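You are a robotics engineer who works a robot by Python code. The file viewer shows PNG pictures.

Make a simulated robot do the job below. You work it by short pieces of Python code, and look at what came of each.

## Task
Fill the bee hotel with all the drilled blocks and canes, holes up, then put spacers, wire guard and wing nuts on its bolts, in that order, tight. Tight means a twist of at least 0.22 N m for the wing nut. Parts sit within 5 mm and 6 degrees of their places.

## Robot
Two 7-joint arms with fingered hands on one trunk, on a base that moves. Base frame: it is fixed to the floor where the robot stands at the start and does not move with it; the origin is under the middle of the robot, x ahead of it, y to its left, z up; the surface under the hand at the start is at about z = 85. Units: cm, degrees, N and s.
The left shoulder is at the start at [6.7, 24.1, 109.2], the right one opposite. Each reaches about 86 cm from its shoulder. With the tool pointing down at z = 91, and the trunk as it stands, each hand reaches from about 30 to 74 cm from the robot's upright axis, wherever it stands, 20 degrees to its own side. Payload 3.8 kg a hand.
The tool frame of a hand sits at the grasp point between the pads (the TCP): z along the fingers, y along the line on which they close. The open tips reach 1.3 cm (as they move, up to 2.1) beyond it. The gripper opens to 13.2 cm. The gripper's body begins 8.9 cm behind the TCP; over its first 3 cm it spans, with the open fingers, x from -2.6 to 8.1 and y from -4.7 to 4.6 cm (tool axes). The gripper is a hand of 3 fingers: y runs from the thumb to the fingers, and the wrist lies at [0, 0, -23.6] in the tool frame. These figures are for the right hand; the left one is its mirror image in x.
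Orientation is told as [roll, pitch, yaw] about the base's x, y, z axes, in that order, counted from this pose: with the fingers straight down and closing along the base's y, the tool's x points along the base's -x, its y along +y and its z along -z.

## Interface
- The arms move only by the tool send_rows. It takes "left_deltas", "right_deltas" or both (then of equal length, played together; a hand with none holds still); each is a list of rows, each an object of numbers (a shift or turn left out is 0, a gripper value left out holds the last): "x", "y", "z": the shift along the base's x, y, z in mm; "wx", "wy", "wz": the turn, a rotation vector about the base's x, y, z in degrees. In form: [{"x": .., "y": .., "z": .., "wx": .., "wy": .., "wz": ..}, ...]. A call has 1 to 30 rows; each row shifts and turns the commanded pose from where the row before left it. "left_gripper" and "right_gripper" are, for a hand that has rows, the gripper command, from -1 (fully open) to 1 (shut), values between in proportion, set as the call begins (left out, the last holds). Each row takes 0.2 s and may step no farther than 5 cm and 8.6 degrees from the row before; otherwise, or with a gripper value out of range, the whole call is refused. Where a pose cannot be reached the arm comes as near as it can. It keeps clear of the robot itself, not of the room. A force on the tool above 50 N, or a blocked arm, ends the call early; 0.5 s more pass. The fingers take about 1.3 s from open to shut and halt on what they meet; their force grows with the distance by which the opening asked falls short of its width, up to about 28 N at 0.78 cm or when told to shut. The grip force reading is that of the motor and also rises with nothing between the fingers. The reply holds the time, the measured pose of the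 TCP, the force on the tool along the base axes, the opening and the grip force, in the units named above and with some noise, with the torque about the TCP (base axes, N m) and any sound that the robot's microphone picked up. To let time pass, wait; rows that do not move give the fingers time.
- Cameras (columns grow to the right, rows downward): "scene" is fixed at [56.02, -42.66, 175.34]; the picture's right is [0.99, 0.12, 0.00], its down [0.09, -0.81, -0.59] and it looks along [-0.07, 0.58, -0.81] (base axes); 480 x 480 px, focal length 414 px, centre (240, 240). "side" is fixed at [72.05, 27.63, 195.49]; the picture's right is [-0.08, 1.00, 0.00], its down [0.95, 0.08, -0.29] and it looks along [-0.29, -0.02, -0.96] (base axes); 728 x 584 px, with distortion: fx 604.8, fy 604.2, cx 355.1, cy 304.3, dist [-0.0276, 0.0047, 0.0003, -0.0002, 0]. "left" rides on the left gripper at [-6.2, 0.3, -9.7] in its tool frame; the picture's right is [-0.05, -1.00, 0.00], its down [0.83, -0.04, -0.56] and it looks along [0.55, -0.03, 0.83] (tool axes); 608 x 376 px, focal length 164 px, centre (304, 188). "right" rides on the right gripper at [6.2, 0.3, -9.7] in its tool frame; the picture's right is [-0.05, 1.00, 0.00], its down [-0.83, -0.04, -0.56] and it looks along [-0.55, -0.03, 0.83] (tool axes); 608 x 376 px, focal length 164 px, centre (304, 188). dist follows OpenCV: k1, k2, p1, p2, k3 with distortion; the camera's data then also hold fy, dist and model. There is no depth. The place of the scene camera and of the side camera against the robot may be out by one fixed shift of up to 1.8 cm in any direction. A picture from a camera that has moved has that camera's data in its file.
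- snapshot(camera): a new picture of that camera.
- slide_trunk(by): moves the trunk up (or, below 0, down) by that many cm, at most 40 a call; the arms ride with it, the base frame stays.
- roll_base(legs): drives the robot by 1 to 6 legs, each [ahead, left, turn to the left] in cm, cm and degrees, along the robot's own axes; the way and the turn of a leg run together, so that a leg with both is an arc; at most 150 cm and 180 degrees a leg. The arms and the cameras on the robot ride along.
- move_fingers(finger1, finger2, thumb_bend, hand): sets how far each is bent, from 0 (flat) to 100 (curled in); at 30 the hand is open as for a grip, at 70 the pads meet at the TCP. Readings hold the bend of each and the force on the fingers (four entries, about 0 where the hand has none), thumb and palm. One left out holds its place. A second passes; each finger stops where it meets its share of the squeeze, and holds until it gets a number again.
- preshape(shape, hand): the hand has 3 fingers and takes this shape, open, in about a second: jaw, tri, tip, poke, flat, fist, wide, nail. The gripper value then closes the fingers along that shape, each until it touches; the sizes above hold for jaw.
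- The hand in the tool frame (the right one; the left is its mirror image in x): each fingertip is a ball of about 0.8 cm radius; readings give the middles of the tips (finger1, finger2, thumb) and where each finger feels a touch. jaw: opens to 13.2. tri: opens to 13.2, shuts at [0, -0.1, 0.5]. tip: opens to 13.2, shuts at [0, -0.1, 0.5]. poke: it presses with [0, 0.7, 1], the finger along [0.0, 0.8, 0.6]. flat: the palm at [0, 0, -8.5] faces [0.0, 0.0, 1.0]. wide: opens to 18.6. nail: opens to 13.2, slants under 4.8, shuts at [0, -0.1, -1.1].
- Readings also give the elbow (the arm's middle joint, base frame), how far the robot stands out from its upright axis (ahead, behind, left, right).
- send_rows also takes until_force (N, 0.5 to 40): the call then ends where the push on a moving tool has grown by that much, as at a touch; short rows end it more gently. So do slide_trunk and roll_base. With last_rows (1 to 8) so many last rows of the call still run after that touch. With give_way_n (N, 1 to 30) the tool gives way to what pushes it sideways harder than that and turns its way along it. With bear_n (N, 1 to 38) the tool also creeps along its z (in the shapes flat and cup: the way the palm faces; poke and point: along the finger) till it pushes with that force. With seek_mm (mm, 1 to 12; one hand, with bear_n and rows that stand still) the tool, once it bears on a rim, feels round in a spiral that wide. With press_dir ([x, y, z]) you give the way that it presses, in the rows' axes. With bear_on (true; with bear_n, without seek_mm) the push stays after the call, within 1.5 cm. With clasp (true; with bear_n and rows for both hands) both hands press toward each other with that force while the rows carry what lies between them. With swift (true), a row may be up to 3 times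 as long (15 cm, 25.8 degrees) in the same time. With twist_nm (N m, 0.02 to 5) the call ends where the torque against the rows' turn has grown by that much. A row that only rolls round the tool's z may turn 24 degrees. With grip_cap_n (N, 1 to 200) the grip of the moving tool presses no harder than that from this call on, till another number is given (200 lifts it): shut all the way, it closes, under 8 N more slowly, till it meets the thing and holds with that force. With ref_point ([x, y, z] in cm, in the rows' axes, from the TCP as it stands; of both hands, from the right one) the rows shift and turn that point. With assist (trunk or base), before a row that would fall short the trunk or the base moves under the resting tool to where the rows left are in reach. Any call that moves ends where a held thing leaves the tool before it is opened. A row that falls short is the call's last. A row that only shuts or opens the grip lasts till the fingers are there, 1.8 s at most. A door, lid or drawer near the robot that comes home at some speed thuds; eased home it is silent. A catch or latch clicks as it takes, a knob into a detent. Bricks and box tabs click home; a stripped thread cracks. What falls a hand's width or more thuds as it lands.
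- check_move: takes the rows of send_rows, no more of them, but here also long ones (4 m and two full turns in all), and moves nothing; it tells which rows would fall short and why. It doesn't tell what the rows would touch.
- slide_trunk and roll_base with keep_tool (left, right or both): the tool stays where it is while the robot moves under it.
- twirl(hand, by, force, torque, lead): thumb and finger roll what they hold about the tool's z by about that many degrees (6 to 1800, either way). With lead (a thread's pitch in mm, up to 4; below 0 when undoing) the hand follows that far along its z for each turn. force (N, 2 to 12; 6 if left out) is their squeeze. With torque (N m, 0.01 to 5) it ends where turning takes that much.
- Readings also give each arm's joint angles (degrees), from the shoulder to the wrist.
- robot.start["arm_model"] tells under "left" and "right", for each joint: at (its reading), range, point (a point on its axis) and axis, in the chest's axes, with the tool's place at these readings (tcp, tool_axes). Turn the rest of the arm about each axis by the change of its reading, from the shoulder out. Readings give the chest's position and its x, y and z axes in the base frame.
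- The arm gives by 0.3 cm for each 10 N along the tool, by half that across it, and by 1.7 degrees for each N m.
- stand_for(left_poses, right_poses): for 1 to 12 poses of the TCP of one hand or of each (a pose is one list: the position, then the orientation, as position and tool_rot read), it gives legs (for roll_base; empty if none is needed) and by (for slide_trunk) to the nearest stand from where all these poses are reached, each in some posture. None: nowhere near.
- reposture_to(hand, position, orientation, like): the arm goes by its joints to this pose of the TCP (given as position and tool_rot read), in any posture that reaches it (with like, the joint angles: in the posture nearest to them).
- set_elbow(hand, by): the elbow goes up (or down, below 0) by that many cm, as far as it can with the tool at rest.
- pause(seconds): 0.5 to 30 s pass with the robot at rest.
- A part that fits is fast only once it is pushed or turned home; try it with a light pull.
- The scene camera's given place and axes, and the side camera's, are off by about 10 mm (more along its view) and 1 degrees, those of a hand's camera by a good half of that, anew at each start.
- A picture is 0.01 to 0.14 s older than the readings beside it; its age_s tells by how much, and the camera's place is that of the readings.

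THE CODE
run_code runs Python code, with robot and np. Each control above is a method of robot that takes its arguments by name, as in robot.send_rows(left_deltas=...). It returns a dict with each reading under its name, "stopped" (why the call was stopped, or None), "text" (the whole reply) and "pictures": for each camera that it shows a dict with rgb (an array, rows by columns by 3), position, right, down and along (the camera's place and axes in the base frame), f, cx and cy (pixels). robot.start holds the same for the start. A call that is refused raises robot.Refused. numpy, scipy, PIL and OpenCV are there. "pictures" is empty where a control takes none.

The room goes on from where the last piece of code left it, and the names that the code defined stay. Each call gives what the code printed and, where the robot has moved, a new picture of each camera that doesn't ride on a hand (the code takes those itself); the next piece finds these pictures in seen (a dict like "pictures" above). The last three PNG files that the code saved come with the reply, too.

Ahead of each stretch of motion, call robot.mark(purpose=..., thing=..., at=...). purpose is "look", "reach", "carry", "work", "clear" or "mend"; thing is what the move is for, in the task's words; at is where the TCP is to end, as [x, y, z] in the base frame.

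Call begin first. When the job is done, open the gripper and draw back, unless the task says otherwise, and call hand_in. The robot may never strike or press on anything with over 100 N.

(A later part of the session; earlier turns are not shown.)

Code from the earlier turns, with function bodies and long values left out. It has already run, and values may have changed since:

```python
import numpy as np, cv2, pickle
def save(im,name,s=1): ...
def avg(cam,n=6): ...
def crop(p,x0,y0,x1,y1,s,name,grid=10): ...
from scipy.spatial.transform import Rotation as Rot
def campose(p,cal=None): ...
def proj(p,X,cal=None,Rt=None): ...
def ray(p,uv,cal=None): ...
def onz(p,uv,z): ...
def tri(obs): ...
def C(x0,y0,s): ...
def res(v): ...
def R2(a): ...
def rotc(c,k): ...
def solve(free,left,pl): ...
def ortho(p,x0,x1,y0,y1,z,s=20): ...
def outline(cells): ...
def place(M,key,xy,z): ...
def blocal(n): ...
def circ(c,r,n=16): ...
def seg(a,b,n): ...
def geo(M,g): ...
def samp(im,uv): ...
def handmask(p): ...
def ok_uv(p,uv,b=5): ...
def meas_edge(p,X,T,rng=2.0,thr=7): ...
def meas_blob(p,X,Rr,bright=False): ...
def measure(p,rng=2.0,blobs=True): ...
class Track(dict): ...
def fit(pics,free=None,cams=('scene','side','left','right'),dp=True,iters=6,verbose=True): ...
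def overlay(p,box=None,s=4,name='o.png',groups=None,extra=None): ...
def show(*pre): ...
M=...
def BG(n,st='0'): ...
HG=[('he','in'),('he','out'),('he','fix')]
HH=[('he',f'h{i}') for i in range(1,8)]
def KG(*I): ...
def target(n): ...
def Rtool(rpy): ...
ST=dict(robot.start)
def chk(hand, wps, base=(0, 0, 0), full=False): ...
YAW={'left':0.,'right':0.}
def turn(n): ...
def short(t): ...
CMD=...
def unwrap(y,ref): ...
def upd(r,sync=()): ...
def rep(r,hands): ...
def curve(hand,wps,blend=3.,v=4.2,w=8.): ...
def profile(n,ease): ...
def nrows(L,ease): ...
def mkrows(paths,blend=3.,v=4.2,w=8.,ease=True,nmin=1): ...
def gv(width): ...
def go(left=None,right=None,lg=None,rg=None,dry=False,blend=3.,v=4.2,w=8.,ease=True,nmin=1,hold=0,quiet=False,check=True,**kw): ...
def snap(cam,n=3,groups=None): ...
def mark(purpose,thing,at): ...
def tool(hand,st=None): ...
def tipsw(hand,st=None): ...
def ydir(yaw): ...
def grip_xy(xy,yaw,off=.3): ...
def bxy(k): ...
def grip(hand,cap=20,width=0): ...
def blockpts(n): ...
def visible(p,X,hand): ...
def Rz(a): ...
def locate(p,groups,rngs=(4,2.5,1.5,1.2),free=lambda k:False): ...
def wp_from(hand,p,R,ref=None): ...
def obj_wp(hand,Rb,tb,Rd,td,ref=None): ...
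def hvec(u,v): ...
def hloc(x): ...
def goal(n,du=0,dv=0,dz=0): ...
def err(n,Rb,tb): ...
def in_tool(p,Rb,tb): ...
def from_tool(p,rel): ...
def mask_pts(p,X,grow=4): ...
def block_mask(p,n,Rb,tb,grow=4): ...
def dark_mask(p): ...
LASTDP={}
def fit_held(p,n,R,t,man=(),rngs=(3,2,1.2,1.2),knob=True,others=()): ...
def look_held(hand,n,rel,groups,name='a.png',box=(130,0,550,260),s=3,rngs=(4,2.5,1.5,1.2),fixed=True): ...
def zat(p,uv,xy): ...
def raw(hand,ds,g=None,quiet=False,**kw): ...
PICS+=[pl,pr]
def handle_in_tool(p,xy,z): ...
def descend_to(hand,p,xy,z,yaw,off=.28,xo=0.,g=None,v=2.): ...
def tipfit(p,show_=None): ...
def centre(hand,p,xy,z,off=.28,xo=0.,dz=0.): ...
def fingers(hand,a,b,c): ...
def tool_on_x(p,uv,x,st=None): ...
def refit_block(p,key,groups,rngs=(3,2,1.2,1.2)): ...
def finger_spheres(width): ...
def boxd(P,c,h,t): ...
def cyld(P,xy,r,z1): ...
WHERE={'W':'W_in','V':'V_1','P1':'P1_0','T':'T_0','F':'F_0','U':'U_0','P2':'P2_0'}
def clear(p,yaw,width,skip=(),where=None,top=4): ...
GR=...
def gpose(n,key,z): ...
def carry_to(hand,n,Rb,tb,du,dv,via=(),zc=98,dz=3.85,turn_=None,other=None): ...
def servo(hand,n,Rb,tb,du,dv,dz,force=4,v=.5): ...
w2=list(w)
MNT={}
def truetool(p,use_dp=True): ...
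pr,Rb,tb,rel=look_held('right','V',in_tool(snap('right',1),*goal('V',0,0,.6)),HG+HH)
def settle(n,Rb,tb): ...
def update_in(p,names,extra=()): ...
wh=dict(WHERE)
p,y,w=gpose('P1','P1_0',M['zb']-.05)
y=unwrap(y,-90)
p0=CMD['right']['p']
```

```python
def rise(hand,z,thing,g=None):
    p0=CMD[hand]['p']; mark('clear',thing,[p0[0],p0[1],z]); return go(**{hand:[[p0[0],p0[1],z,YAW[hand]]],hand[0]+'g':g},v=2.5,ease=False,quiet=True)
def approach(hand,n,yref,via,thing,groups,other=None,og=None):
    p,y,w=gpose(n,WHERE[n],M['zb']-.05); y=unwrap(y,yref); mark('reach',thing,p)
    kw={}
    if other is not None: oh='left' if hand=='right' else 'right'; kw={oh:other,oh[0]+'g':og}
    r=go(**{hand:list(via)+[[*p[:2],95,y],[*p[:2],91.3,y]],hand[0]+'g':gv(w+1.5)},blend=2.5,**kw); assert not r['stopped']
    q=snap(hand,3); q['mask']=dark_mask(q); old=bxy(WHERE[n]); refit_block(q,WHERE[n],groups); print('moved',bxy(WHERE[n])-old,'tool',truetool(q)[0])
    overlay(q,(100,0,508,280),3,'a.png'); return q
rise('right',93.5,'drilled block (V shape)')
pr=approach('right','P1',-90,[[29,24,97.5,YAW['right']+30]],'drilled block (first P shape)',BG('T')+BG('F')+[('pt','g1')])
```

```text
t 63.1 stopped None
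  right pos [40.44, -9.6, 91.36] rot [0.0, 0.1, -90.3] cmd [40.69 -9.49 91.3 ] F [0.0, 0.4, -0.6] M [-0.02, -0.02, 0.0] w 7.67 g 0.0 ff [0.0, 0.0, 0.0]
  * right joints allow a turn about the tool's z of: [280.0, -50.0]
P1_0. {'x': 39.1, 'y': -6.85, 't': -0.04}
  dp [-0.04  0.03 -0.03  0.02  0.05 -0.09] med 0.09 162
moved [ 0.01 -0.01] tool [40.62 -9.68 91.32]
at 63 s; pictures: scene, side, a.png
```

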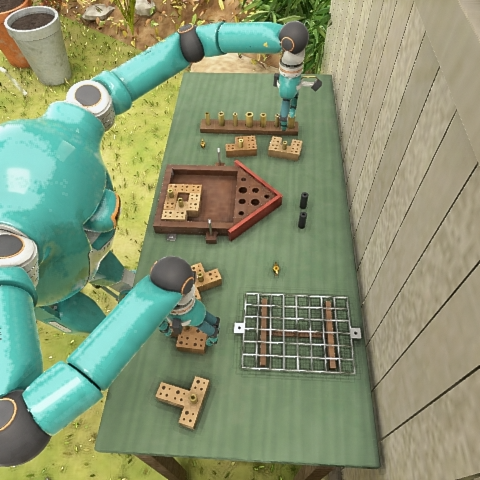

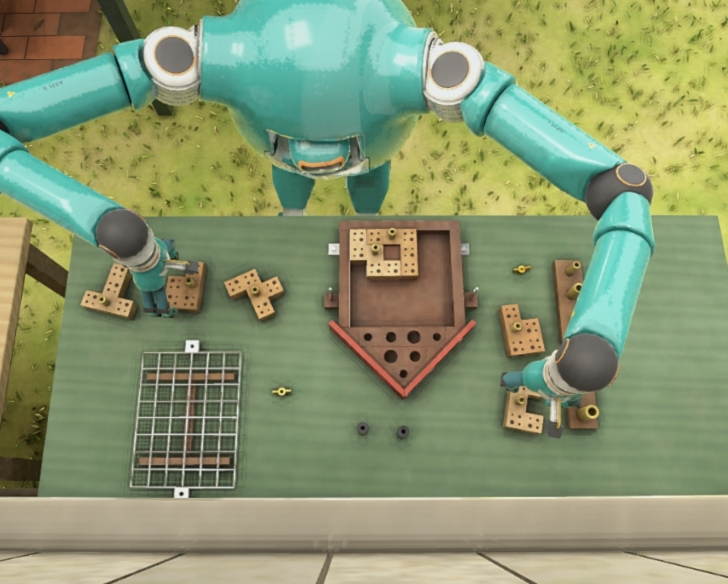

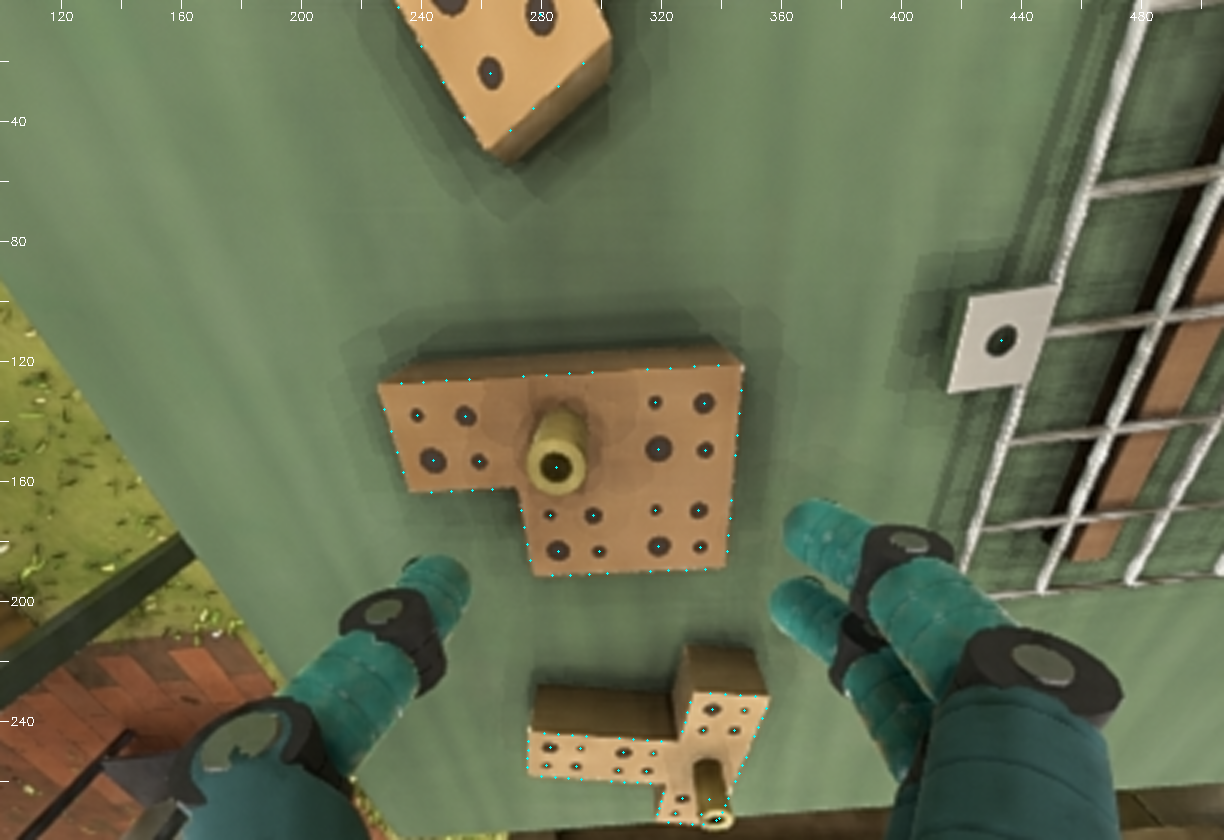

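```python
def sync_cam(p):
    t,R=truetool(p); CMD[p['cam']]=dict(p=t,R=R); LASTDP[p['cam']]=p['dp'].copy()
def pick(hand,n,q,groups):
    sync_cam(q); p,y,w=gpose(n,WHERE[n],M['zb']-.05); y=unwrap(y,YAW[hand])
    r=go(**{hand:[[*p[:2],90,y],[*p,y]]},blend=.5,v=1.2,until_force=5); assert not r['stopped']
    r=grip(hand,200); print(ST[hand+'_finger forces'])
    p2=snap(hand,3); p2['dp']=q['dp'].copy(); m0=dark_mask(p2); R_,t_=Rz(M[WHERE[n]+'.t']),np.r_[bxy(WHERE[n]),M['zb']]
    p2['mask']=m0|block_mask(p2,n,R_,t_)
    if groups: locate(p2,groups)
    p2['mask']=m0; Rb,tb,pts=fit_held(p2,n,R_,t_,rngs=(5,3,2,1.2)); rel=in_tool(p2,Rb,tb); print('in tool',rel[1]); sync_cam(p2)
    overlay(p2,(150,60,460,280),3,'b.png',extra=pts); ff=ST[hand+'_finger forces']; assert min(ff[0],ff[1])>6 and ff[4]>15
    return Rb,tb,rel
PICS.append(pr)
Rb,tb,rel=pick('right','P1',pr,BG('T')+BG('F')+[('pt','g1')])
wps=carry_to('right','P1',Rb,tb,.2,.1,turn_=-176,dz=3.75); print(np.round(wps[-1],2))
mark('carry','drilled block (first P shape)',wps[-1])
r=go(right=wps,blend=3); assert not r['stopped']; print(ST['right_finger forces'])
pr,Rb,tb,rel=look_held('right','P1',rel,HG[:2]+HH+BG('W','in')+BG('V','in')); err('P1',Rb,tb)
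```

```text
t 65.0 stopped None
  right pos [40.74, -9.3, 87.78] rot [-0.1, 0.1, -89.7] cmd [40.7  -9.5  87.75] F [-0.6, 0.0, 0.5] M [0.01, 0.0, -0.02] w 7.67 g 0.2 ff [0.1, 0.1, 0.1]
  * right joints allow a turn about the tool's z of: [280.0, -50.0]
t 66.4 stopped None
  right pos [40.76, -9.31, 87.79] rot [-0.1, 0.1, -89.7] cmd [40.7  -9.5  87.75] F [0.6, -0.2, -0.2] M [-0.05, 0.01, 0.02] w 5.69 g 27.9 ff [13.4, 13.4, 0.0]
  * left_mean force: [0.14, 0.0, -0.08]
  * right_mean force: [0.04, -0.14, 0.0]
  * right_touch: [[1.25, 3.18, 0.52], [-1.07, 3.21, 0.45], [-0.01, -3.11, 0.47]]
  * right joints allow a turn about the tool's z of: [280.0, -50.0]
  tips [[1.24, 3.74, 0.48], [-1.23, 3.74, 0.54], [0.03, -3.72, 0.42]]
[13.4, 13.4, 0.0, 0.0, 26.9, 0.0]
located dp [-0.   -0.13  0.01 -0.06  0.02 -0.01] n 82 med 0.09
held P1 t [39.08 -6.84 87.83] rpy [-0.13 -0.16  0.04] n 63 [16] med 0.1 sd [0.01 0.01 0.01 0.18 0.22 0.1 ]
in tool [ 2.59 -1.6   0.04]
[  28.24   39.42   92.17 -265.5    -0.1     0.11]
t 72.2 stopped None
  right pos [28.3, 39.61, 92.19] rot [-0.4, 0.1, 94.5] cmd [28.24 39.42 92.17] F [-0.6, -0.1, -0.6] M [0.04, 0.0, 0.0] w 5.69 g 28.3 ff [13.5, 13.5, 0.0]
  * right_touch: [[1.23, 3.24, 0.53], [-1.12, 3.2, 0.47], [-0.07, -3.11, 0.4]]
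  * right joints allow a turn about the tool's z of: [90.0, -270.0]
[13.5, 13.5, 0.0, 0.0, 27.0, 0.1]
located dp [ 0.04 -0.04  0.1   0.07  0.16  0.03] n 186 med 0.13
held P1 t [30.04 37.   92.2 ] rpy [  -0.52    0.41 -175.89] n 150 [16, 13, 8] med 0.12 sd [0.01 0.01 0.01 0.18 0.19 0.1 ]
  in tool [ 2.61 -1.59  0.05] [  0.49   0.14 -89.71]
  off u,v [0.21 0.13] z 3.81 rot [ 0.55 -0.37 -0.17]
at 72 s; pictures: scene, side, b.png, a.png
```

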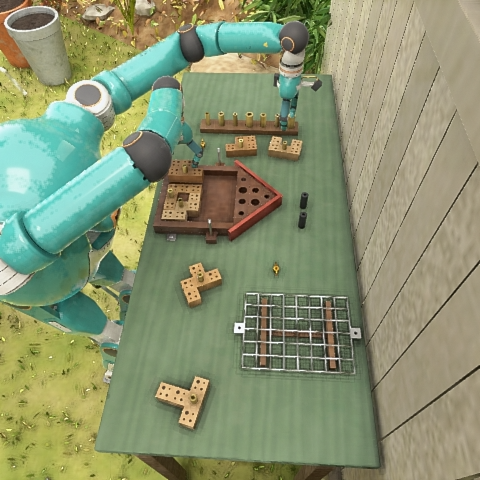

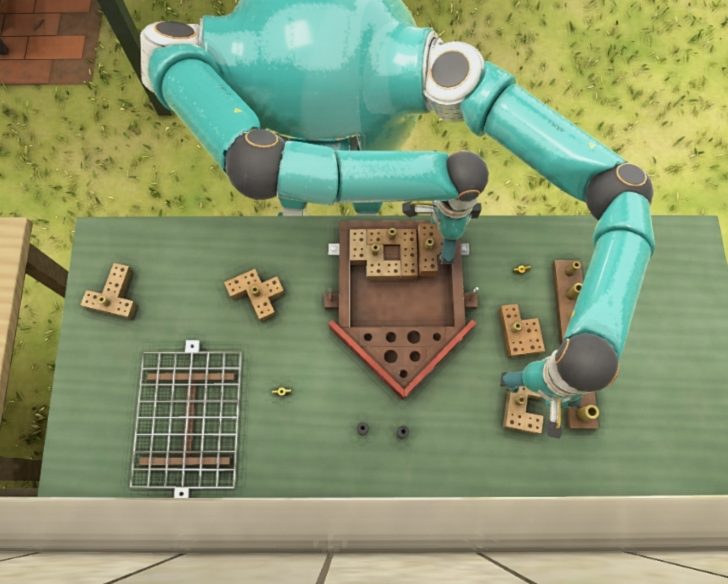

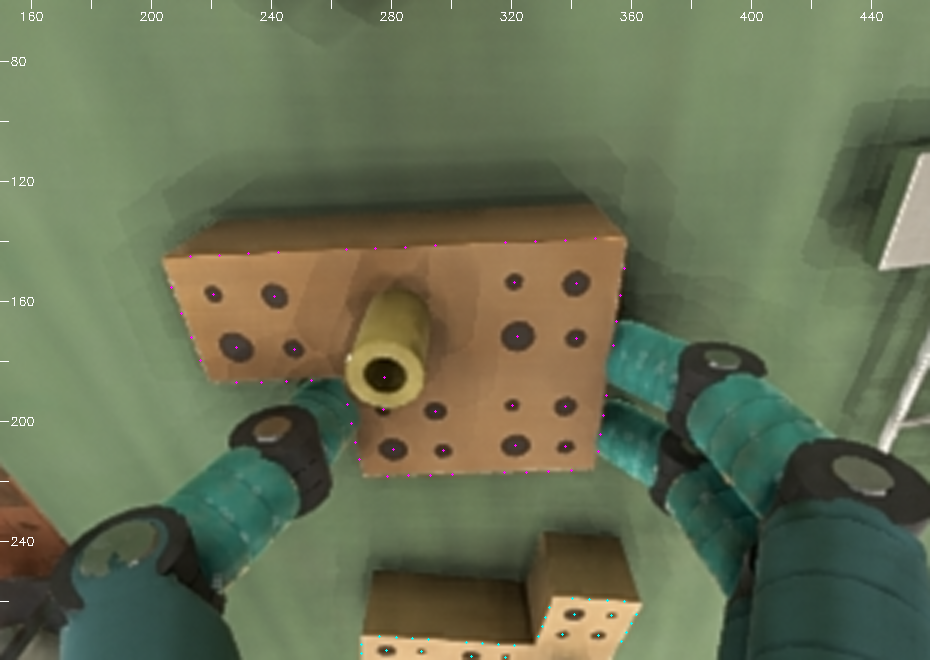

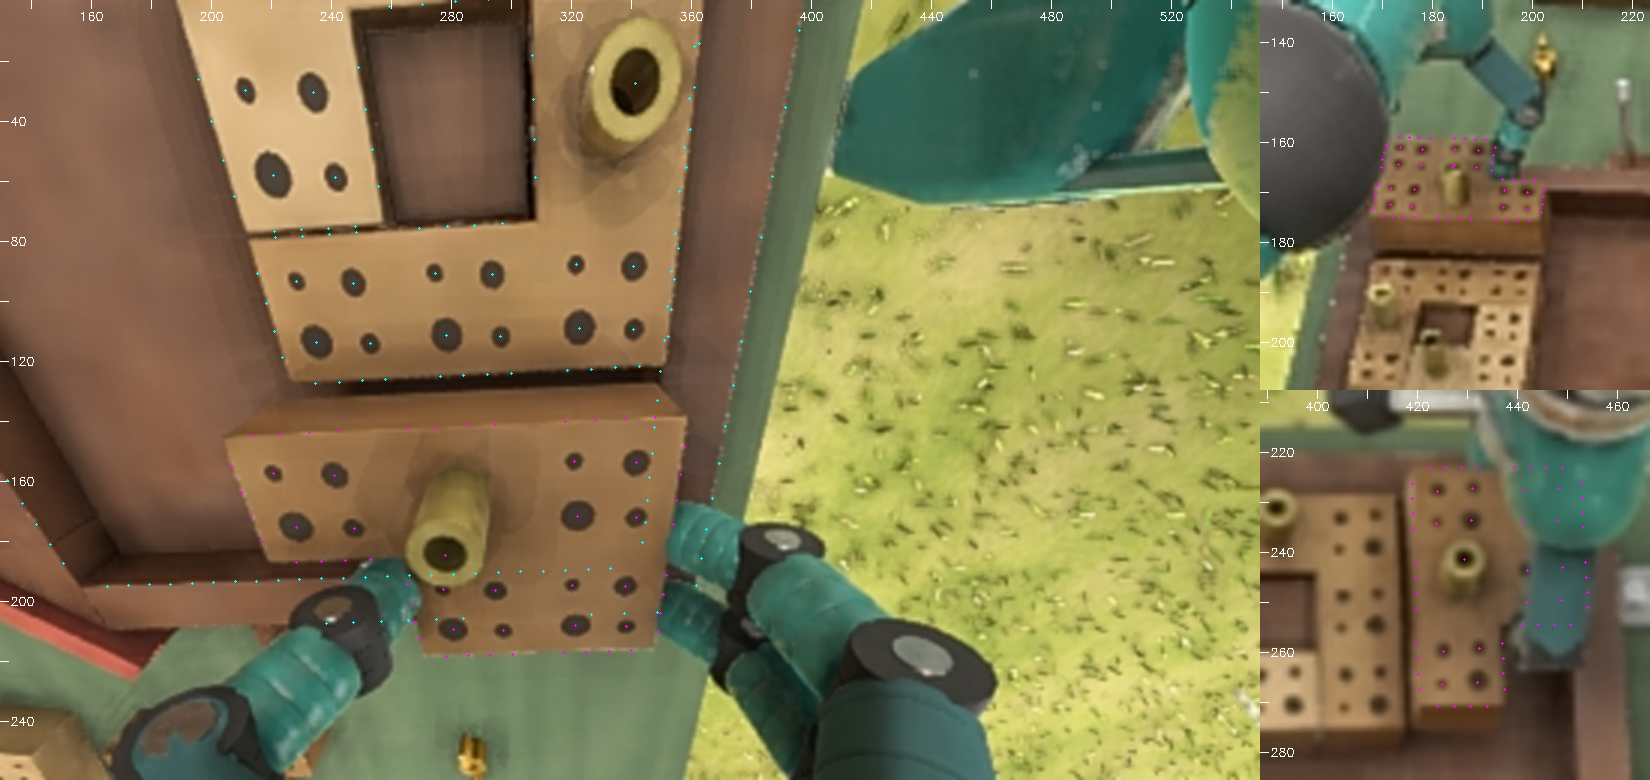

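```python
def insert(hand,n,Rb,tb,pts,force=4,v=.3):
    wps=[obj_wp(hand,Rb,tb,*goal(n,*q)) for q in pts]; return go(**{hand:wps},v=v,w=2,blend=.1,ease=False,until_force=force)
PICS.append(pr); sync_cam(pr)
r=insert('right','P1',Rb,tb,[(.2,.06,3.3),(.2,-.04,3.0),(.2,-.04,2.5),(.1,-.02,1.5)])
pr,Rb,tb,rel=look_held('right','P1',rel,HG[:2]+HH+BG('W','in')+BG('V','in')); err('P1',Rb,tb)
```

```text
t 74.2 stopped None
  right pos [28.05, 39.25, 90.01] rot [0.0, 0.5, 94.5] cmd [28.15 39.31 89.92] F [-0.5, 0.1, -1.7] M [0.0, 0.02, 0.03] w 5.69 g 28.2 ff [13.3, 13.4, 0.0]
  * right_touch: [[1.19, 3.22, 0.51], [-1.11, 3.2, 0.53], [0.0, -3.1, 0.41]]
  * right joints allow a turn about the tool's z of: [100.0, -270.0]
located dp [-0.04 -0.05  0.04 -0.12  0.01 -0.09] n 144 med 0.21
held P1 t [29.78 36.74 89.94] rpy [   0.33    0.07 -175.78] n 150 [16, 13, 8] med 0.1 sd [0.01 0.01 0.01 0.18 0.19 0.09]
  in tool [ 2.6  -1.6   0.04] [  0.24   0.22 -89.78]
  off u,v [-0.07 -0.11] z 1.55 rot [-0.32 -0.09 -0.06]
at 74 s; pictures: scene, side, a.png
```

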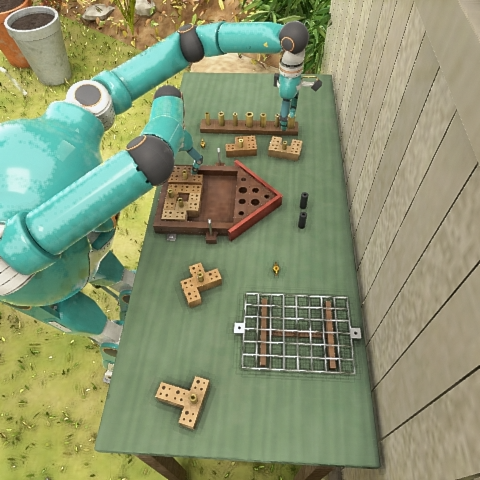

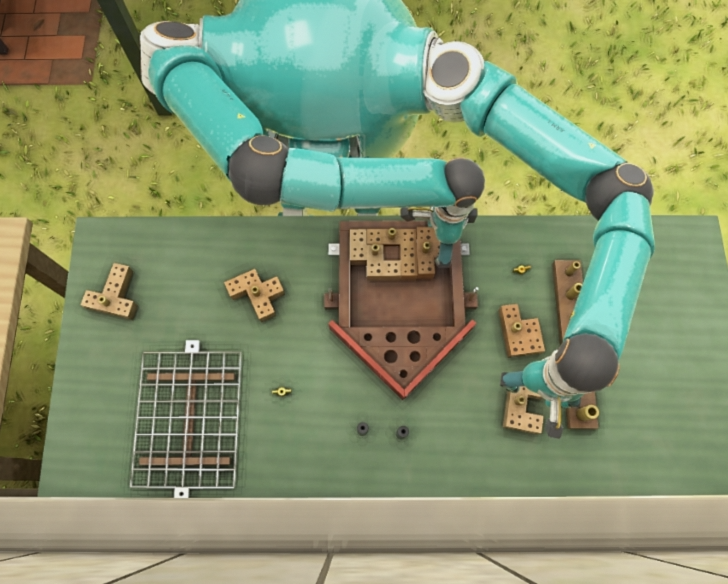

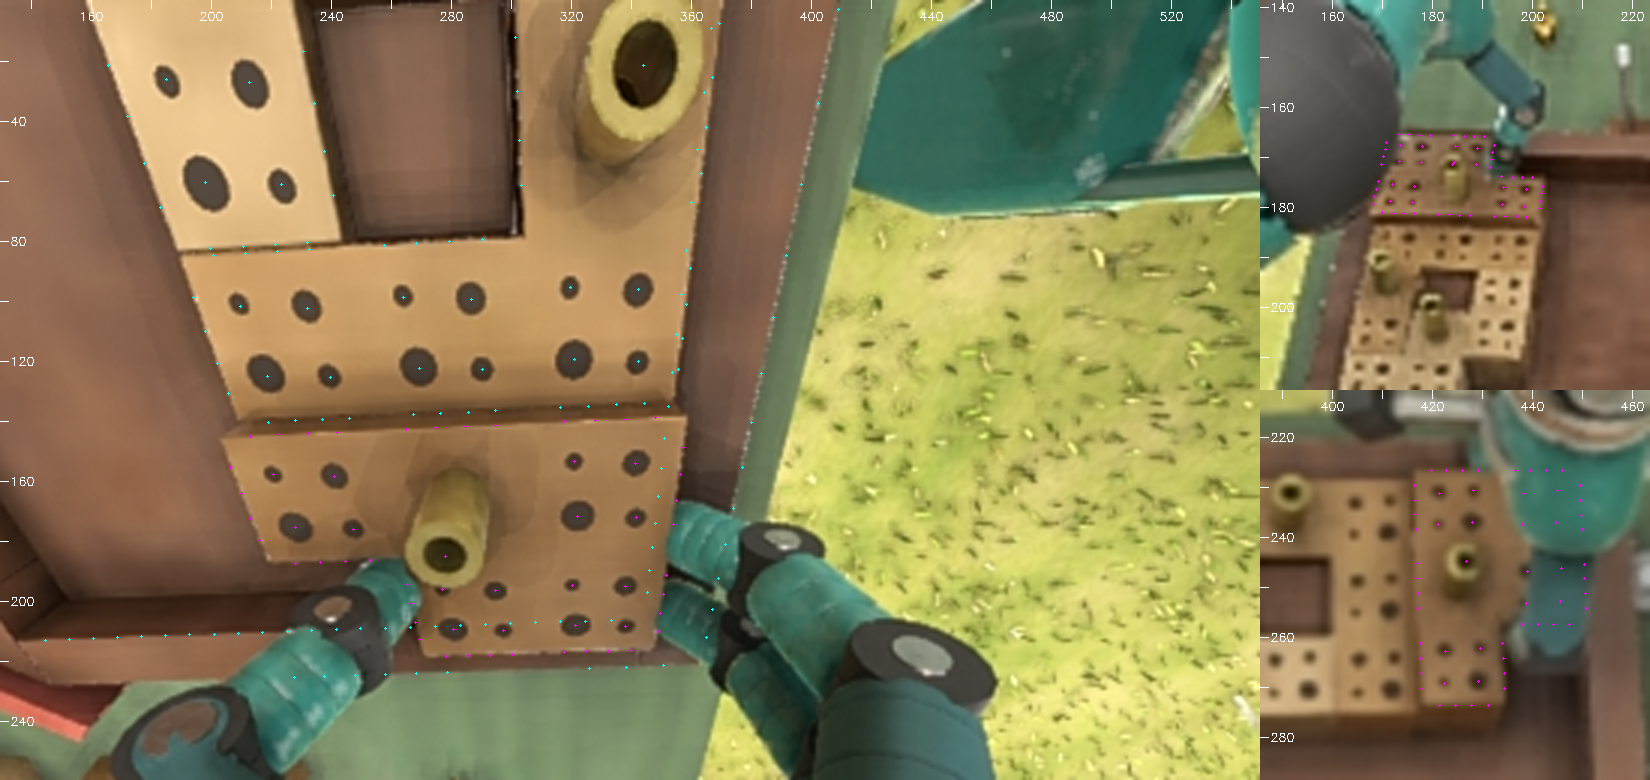

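```python
def release(hand,n,w,thing,others,d=(0,0,0)):
    mark('clear',thing,CMD[hand]['p']+[0,0,.3])
    r=raw(hand,[np.array(d)+[0,0,.0],[0,0,.15]],g=gv(w+.7),quiet=True); print(r['stopped'],ST[hand+'_width'],ST[hand+'_force'])
    p,Rb,tb,rel=look_held(hand,n,in_tool(snap(hand,1),*goal(n,0,0,.6)),HG[:2]+HH+sum([BG(k,'in') for k in others],[]),name='b.png'); err(n,Rb,tb)
    assert abs(tb[2]-89)<.15 and np.abs(Rot.from_matrix(Rb).as_euler('xyz',degrees=True)[:2]).max()<1.5
    settle(n,Rb,tb); p['mask']=dark_mask(p); update_in(p,list(others)+[n]); sync_cam(p); return p
pr=release('right','P1',6.3,'drilled block (first P shape)',['W','V'])
rise('right',93.5,'drilled block (first P shape)')
pr=approach('right','F',-240,[[30,32,97.5,YAW['right']+3],[37,14,97.5,-245]],'drilled block (F shape)',BG('T')+[('pt','g1')]+HG[:2]+HH)
```

```text
None 6.93 [0.4, 0.5, 0.3]
located dp [ 0.01 -0.17 -0.06 -0.06  0.1  -0.12] n 143 med 0.19
held P1 t [29.8  36.94 89.01] rpy [   0.1    -0.14 -175.81] n 160 [16, 14, 8] med 0.12 sd [0.01 0.01 0.01 0.19 0.2  0.09]
  in tool [ 2.42 -1.63  1.03] [  0.51   0.12 -89.9 ]
  off u,v [-0.04  0.09] z 0.62 rot [-0.11  0.14 -0.1 ]
  W u,v [-0.02  0.01] deg -0.0
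  V u,v [-0.02 -0.03] deg -0.09
  P1 u,v [-0.03  0.09] deg -0.16
t 79.1 stopped None
  right pos [40.27, 6.14, 91.16] rot [-0.3, 0.1, 119.7] cmd [40.52  5.99 91.3 ] F [-0.2, -0.1, 0.6] M [-0.02, -0.04, -0.02] w 10.88 g 0.0 ff [0.0, 0.1, 0.1]
  * right joints allow a turn about the tool's z of: [120.0, -230.0]
F_0. {'x': 39.93, 'y': 5.67, 't': 29.54}
  dp [-0.03  0.01  0.07 -0.02  0.06 -0.06] med 0.18 187
moved [0.02 0.03] tool [40.3   5.99 91.39]
at 79 s; pictures: scene, side, b.png, a.png
```

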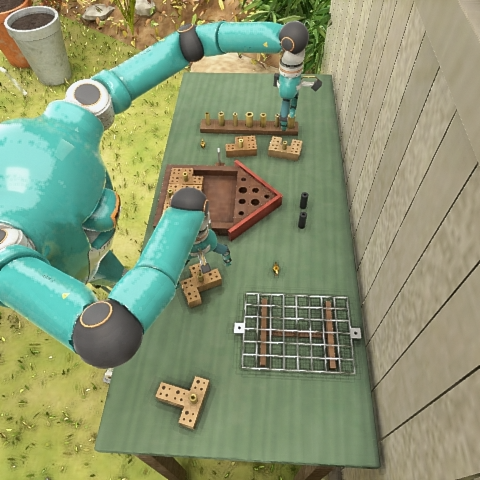

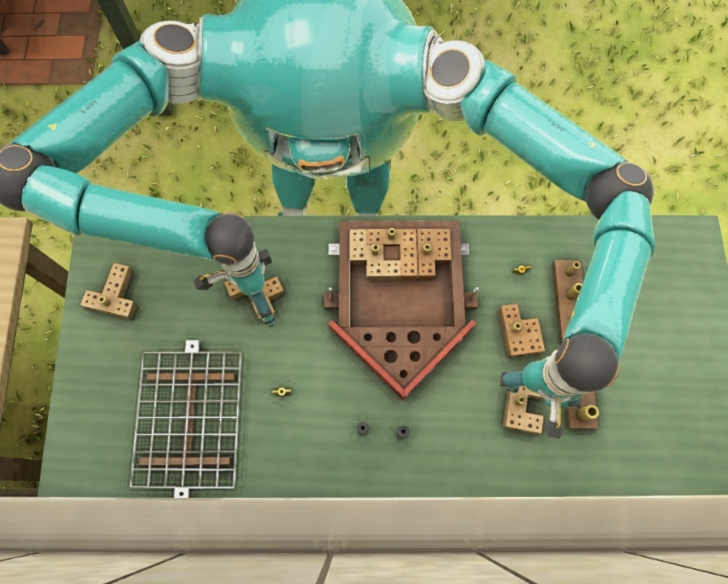

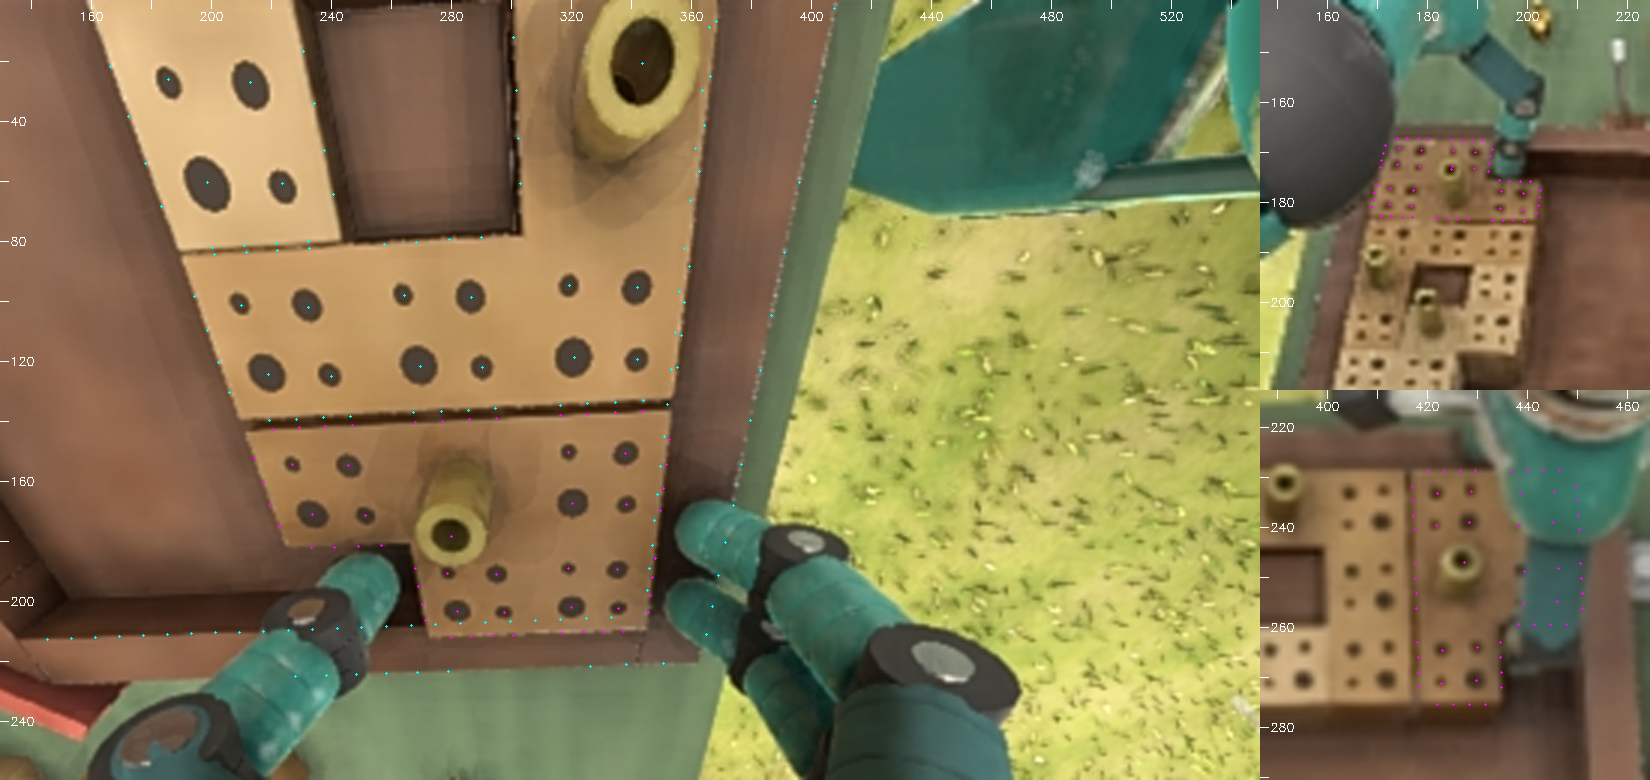

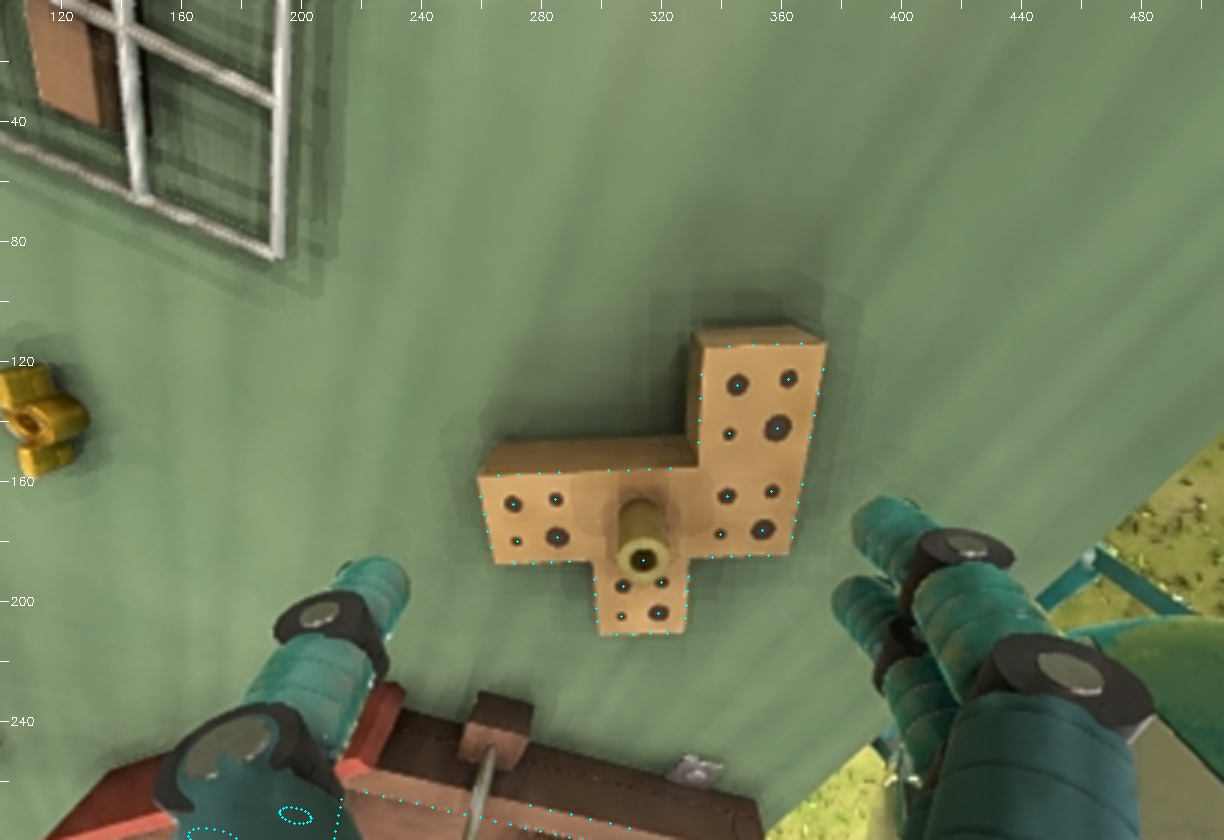

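```python
GR['F']=((0,-.7),90,9.5)
wh=dict(WHERE); wh['F']='F_in'; p2_,y2,w=gpose('F','F_in',89.9); print(p2_,y2,clear(p2_+hvec(.25,.15),y2,w+.8,['F'],wh))
Rb,tb,rel=pick('right','F',pr,[])
wps=carry_to('right','F',Rb,tb,.25,.2,turn_=-115,dz=3.75); print(np.round(wps[-1],2))
mark('carry','drilled block (F shape)',wps[-1])
r=go(right=wps,blend=3); assert not r['stopped']; print(ST['right_finger forces'])
INS=lambda *ns: HG[:2]+HH+sum([BG(k,'in') for k in ns],[])
pr,Rb,tb,rel=look_held('right','F',rel,INS('W','V','P1')); err('F',Rb,tb)
```

```text
[35.52 37.27 89.9 ] 4.243254586438184 [('wl', 0.18), ('W', 0.41), ('V', 0.76), ('bL', 1.18)]
t 81.2 stopped None
  right pos [40.53, 5.21, 87.74] rot [0.1, -0.2, 119.8] cmd [40.28  5.06 87.75] F [-0.6, -0.3, 1.1] M [-0.03, 0.01, 0.0] w 10.88 g 0.0 ff [0.1, 0.0, 0.1]
  * right joints allow a turn about the tool's z of: [120.0, -230.0]
t 82.9 stopped None
  right pos [40.54, 5.2, 87.75] rot [0.0, -0.1, 119.8] cmd [40.28  5.06 87.75] F [-0.1, -0.1, -0.6] M [0.01, 0.0, -0.03] w 8.55 g 28.1 ff [13.6, 13.7, 0.0]
  * left_mean force: [-0.02, -0.04, -0.03]
  * right_mean force: [0.04, -0.13, 0.08]
  * right_touch: [[1.14, 4.53, 0.5], [-1.25, 4.64, 0.47], [0.02, -4.94, 0.27]]
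  * right joints allow a turn about the tool's z of: [120.0, -230.0]
  tips [[1.24, 5.08, 0.53], [-1.22, 5.04, 0.49], [-0.08, -5.38, 0.34]]
[13.6, 13.7, 0.0, 0.0, 27.5, 0.0]
held F t [40.19  5.94 87.9 ] rpy [ 0.12 -0.12 29.91] n 78 [16] med 0.16 sd [0.01 0.01 0.01 0.17 0.15 0.11]
in tool [-0.82 -0.21 -0.03]
[  35.63   37.7    92.11 -355.81    0.42   -0.06]
t 87.2 stopped None
  right pos [35.7, 37.98, 91.72] rot [0.3, 0.2, 3.9] cmd [35.63 37.7  92.11] F [0.9, -1.2, -0.8] M [-0.04, 0.03, 0.0] w 8.51 g 27.8 ff [13.8, 13.8, 0.0]
  * right_touch: [[1.16, 4.54, 0.56], [-1.31, 4.59, 0.54], [0.03, -4.94, 0.14]]
  * right joints allow a turn about the tool's z of: [20.0, -350.0]
[13.8, 13.8, 0.0, 0.1, 27.4, 0.1]
located dp [-0.08 -0.01  0.18  0.05  0.   -0.13] n 369 med 0.2
held F t [36.5  37.66 91.9 ] rpy [ -0.8    0.29 -85.83] n 163 [16, 6, 11] med 0.13 sd [0.01 0.   0.01 0.14 0.15 0.09]
  in tool [-0.8  -0.21 -0.06] [ 0.6  -0.09 89.69]
  off u,v [0.3  0.31] z 3.51 rot [ 0.23  0.82 -0.12]
at 87 s; pictures: scene, side, b.png, a.png
```

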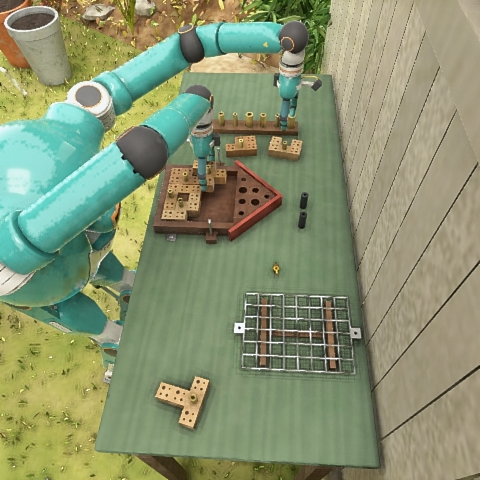

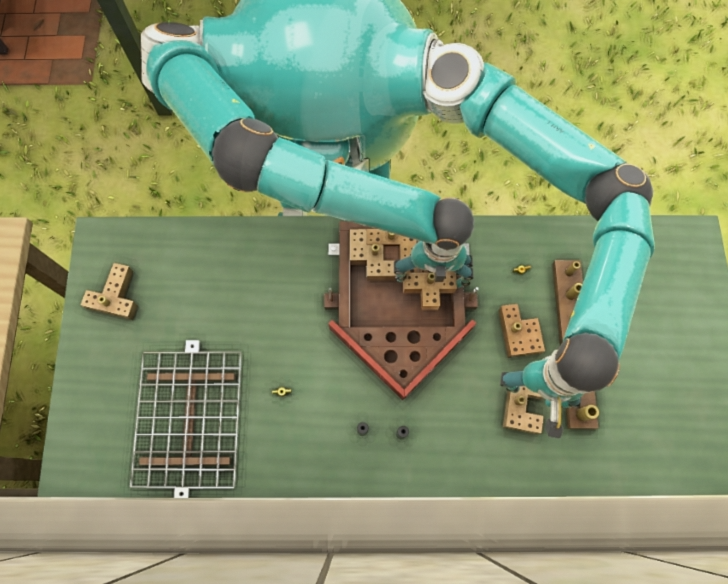

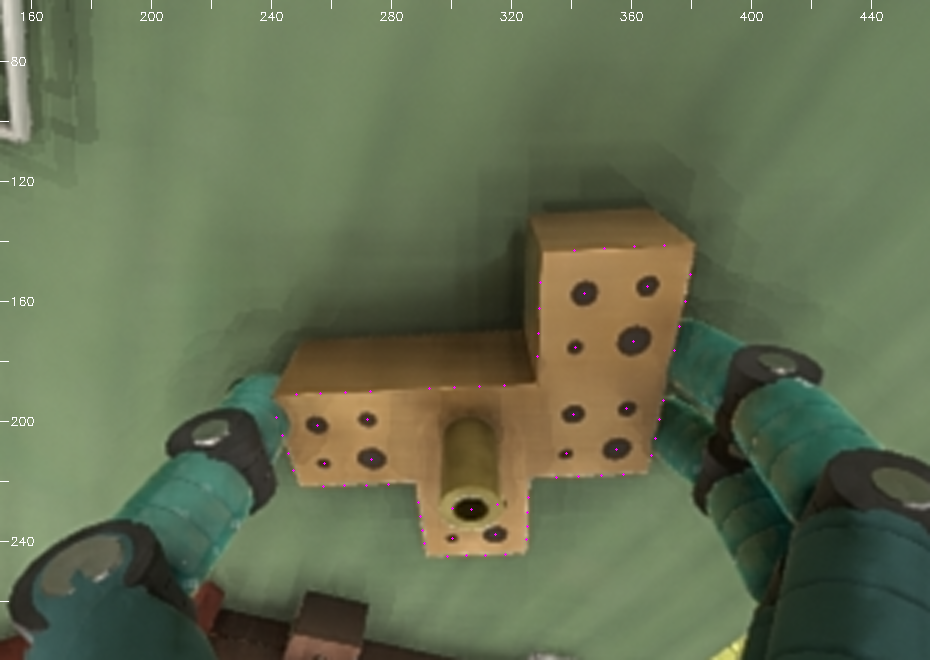

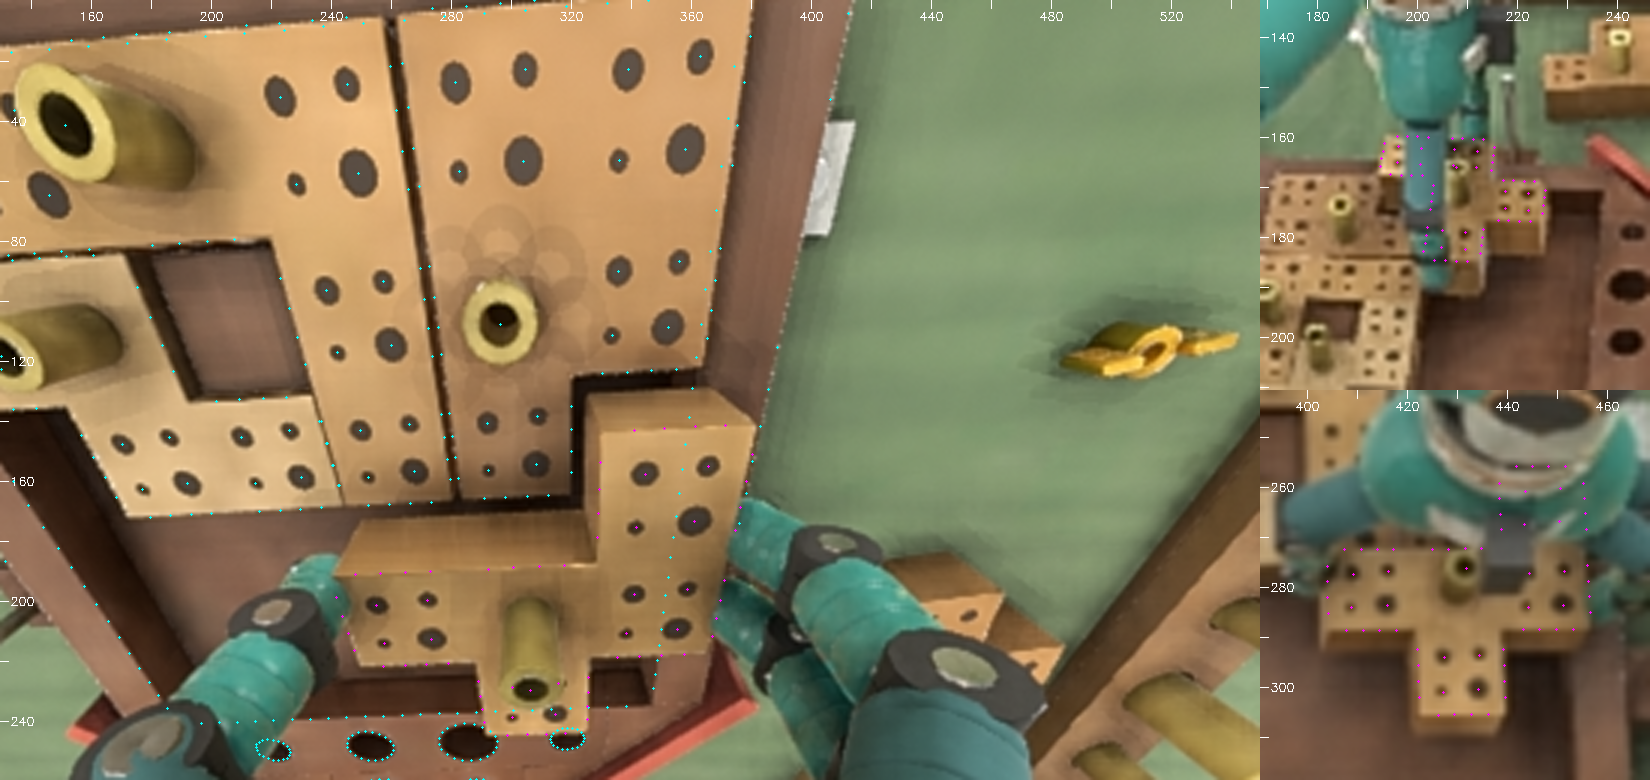

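```python
PICS.append(pr); sync_cam(pr)
r=insert('right','F',Rb,tb,[(.25,.26,3.07),(.25,-.07,3.05),(.22,-.05,2.5),(.05,0,1.6)],v=.25)
pr,Rb,tb,rel=look_held('right','F',rel,INS('W','V')); err('F',Rb,tb)
```

```text
t 89.3 stopped None
  right pos [35.4, 37.46, 89.99] rot [-0.1, -0.7, 3.9] cmd [35.46 37.49 89.92] F [-0.1, -0.8, -0.7] M [-0.03, 0.01, 0.01] w 8.51 g 28.1 ff [13.7, 13.8, 0.0]
  * right_touch: [[1.1, 4.65, 0.48], [-1.25, 4.67, 0.54], [0.0, -4.85, 0.25]]
  * right joints allow a turn about the tool's z of: [20.0, -350.0]
located dp [ 0.03  0.01  0.18 -0.12  0.02 -0.1 ] n 328 med 0.21
held F t [36.29 37.27 90.08] rpy [  0.19  -0.27 -85.98] n 163 [16, 6, 11] med 0.15 sd [0.01 0.   0.01 0.13 0.15 0.08]
  in tool [-0.8  -0.21 -0.06] [ 0.49 -0.13 89.76]
  off u,v [ 0.06 -0.07] z 1.69 rot [-0.26 -0.21 -0.26]
at 89 s; pictures: scene, side, a.png
```

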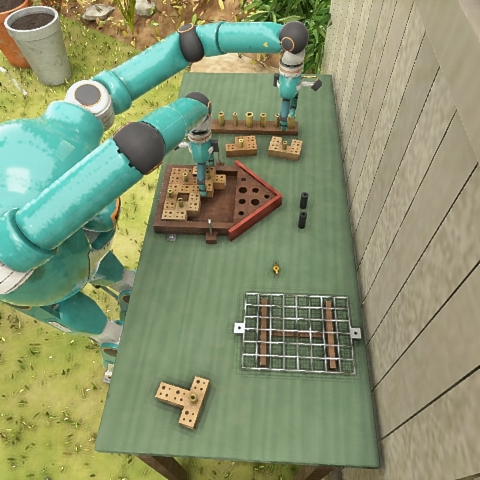

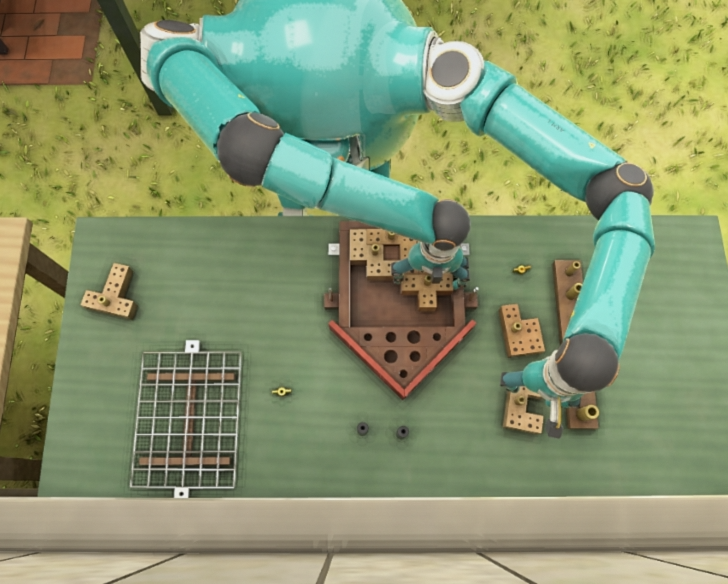

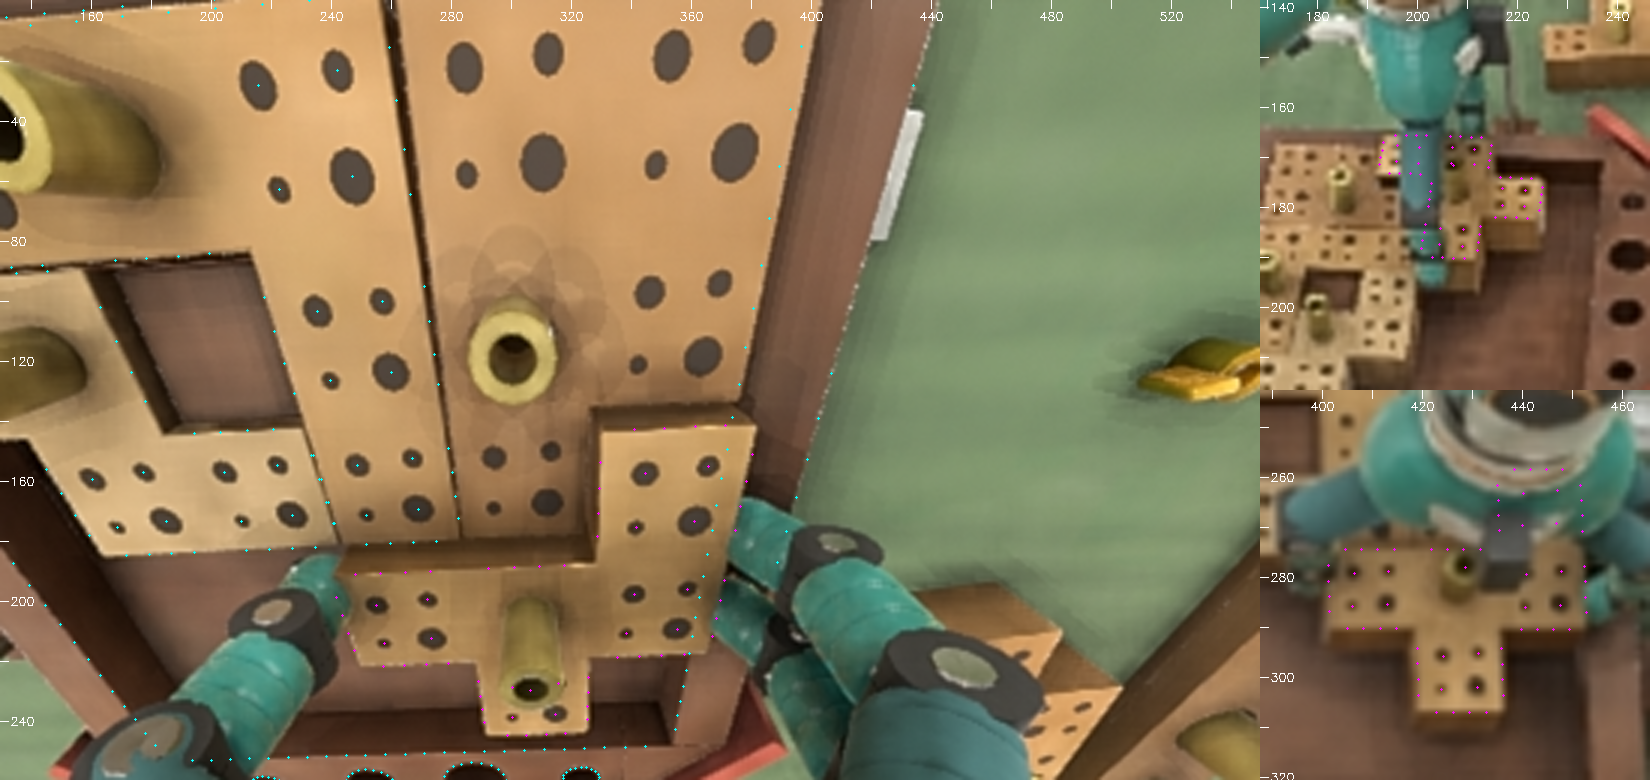

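```python
r=raw('right',[hvec(-.1,.03)+[0,0,-.1],hvec(-.08,.02)+[0,0,-.05]],until_force=4,quiet=True); print(r['stopped'],ST['right_force'])
pr=release('right','F',9.5,'drilled block (F shape)',['W','V','P1'])
rise('right',93.5,'drilled block (F shape)')
pr=approach('right','T',-280,[[34,33,98,YAW['right']+5],[36,12,98,-320]],'drilled block (T shape)',[('pt','g1')])
```

```text
None [1.0, 0.9, 0.8]
None 10.37 [0.4, -0.2, -0.3]
located dp [ 0.16  0.04 -0.03 -0.15  0.   -0.26] n 384 med 0.22
held F t [36.18 37.22 88.98] rpy [ -0.18  -0.14 -85.91] n 177 [16, 8, 12] med 0.13 sd [0.01 0.01 0.02 0.15 0.18 0.09]
  in tool [-0.87 -0.3   0.96] [ 0.83  0.03 89.71]
  off u,v [-0.05 -0.11] z 0.59 rot [-0.16  0.17 -0.19]
  W u,v [-0.02 -0.04] deg 0.38
  V u,v [-0.01 -0.09] deg 0.01
  P1 u,v [-0.04 -0.06] deg -0.53
  F u,v [-0.06 -0.15] deg -0.07
t 96.7 stopped None
  right pos [40.64, -21.7, 91.06] rot [0.1, -0.2, 80.4] cmd [ 40.64 -21.82  91.3 ] F [-0.7, -0.2, 0.0] M [0.02, 0.01, -0.02] w 10.89 g 0.0 ff [0.1, 0.0, 0.0]
  * right joints allow a turn about the tool's z of: [120.0, -220.0]
T_0. {'x': 43.81, 'y': -22.32, 't': -9.43}
  dp [-0.06  0.01  0.03 -0.02 -0.02  0.04] med 0.13 83
moved [0.02 0.02] tool [ 40.67 -21.75  91.19]
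at 97 s; pictures: scene, side, b.png, a.png
```

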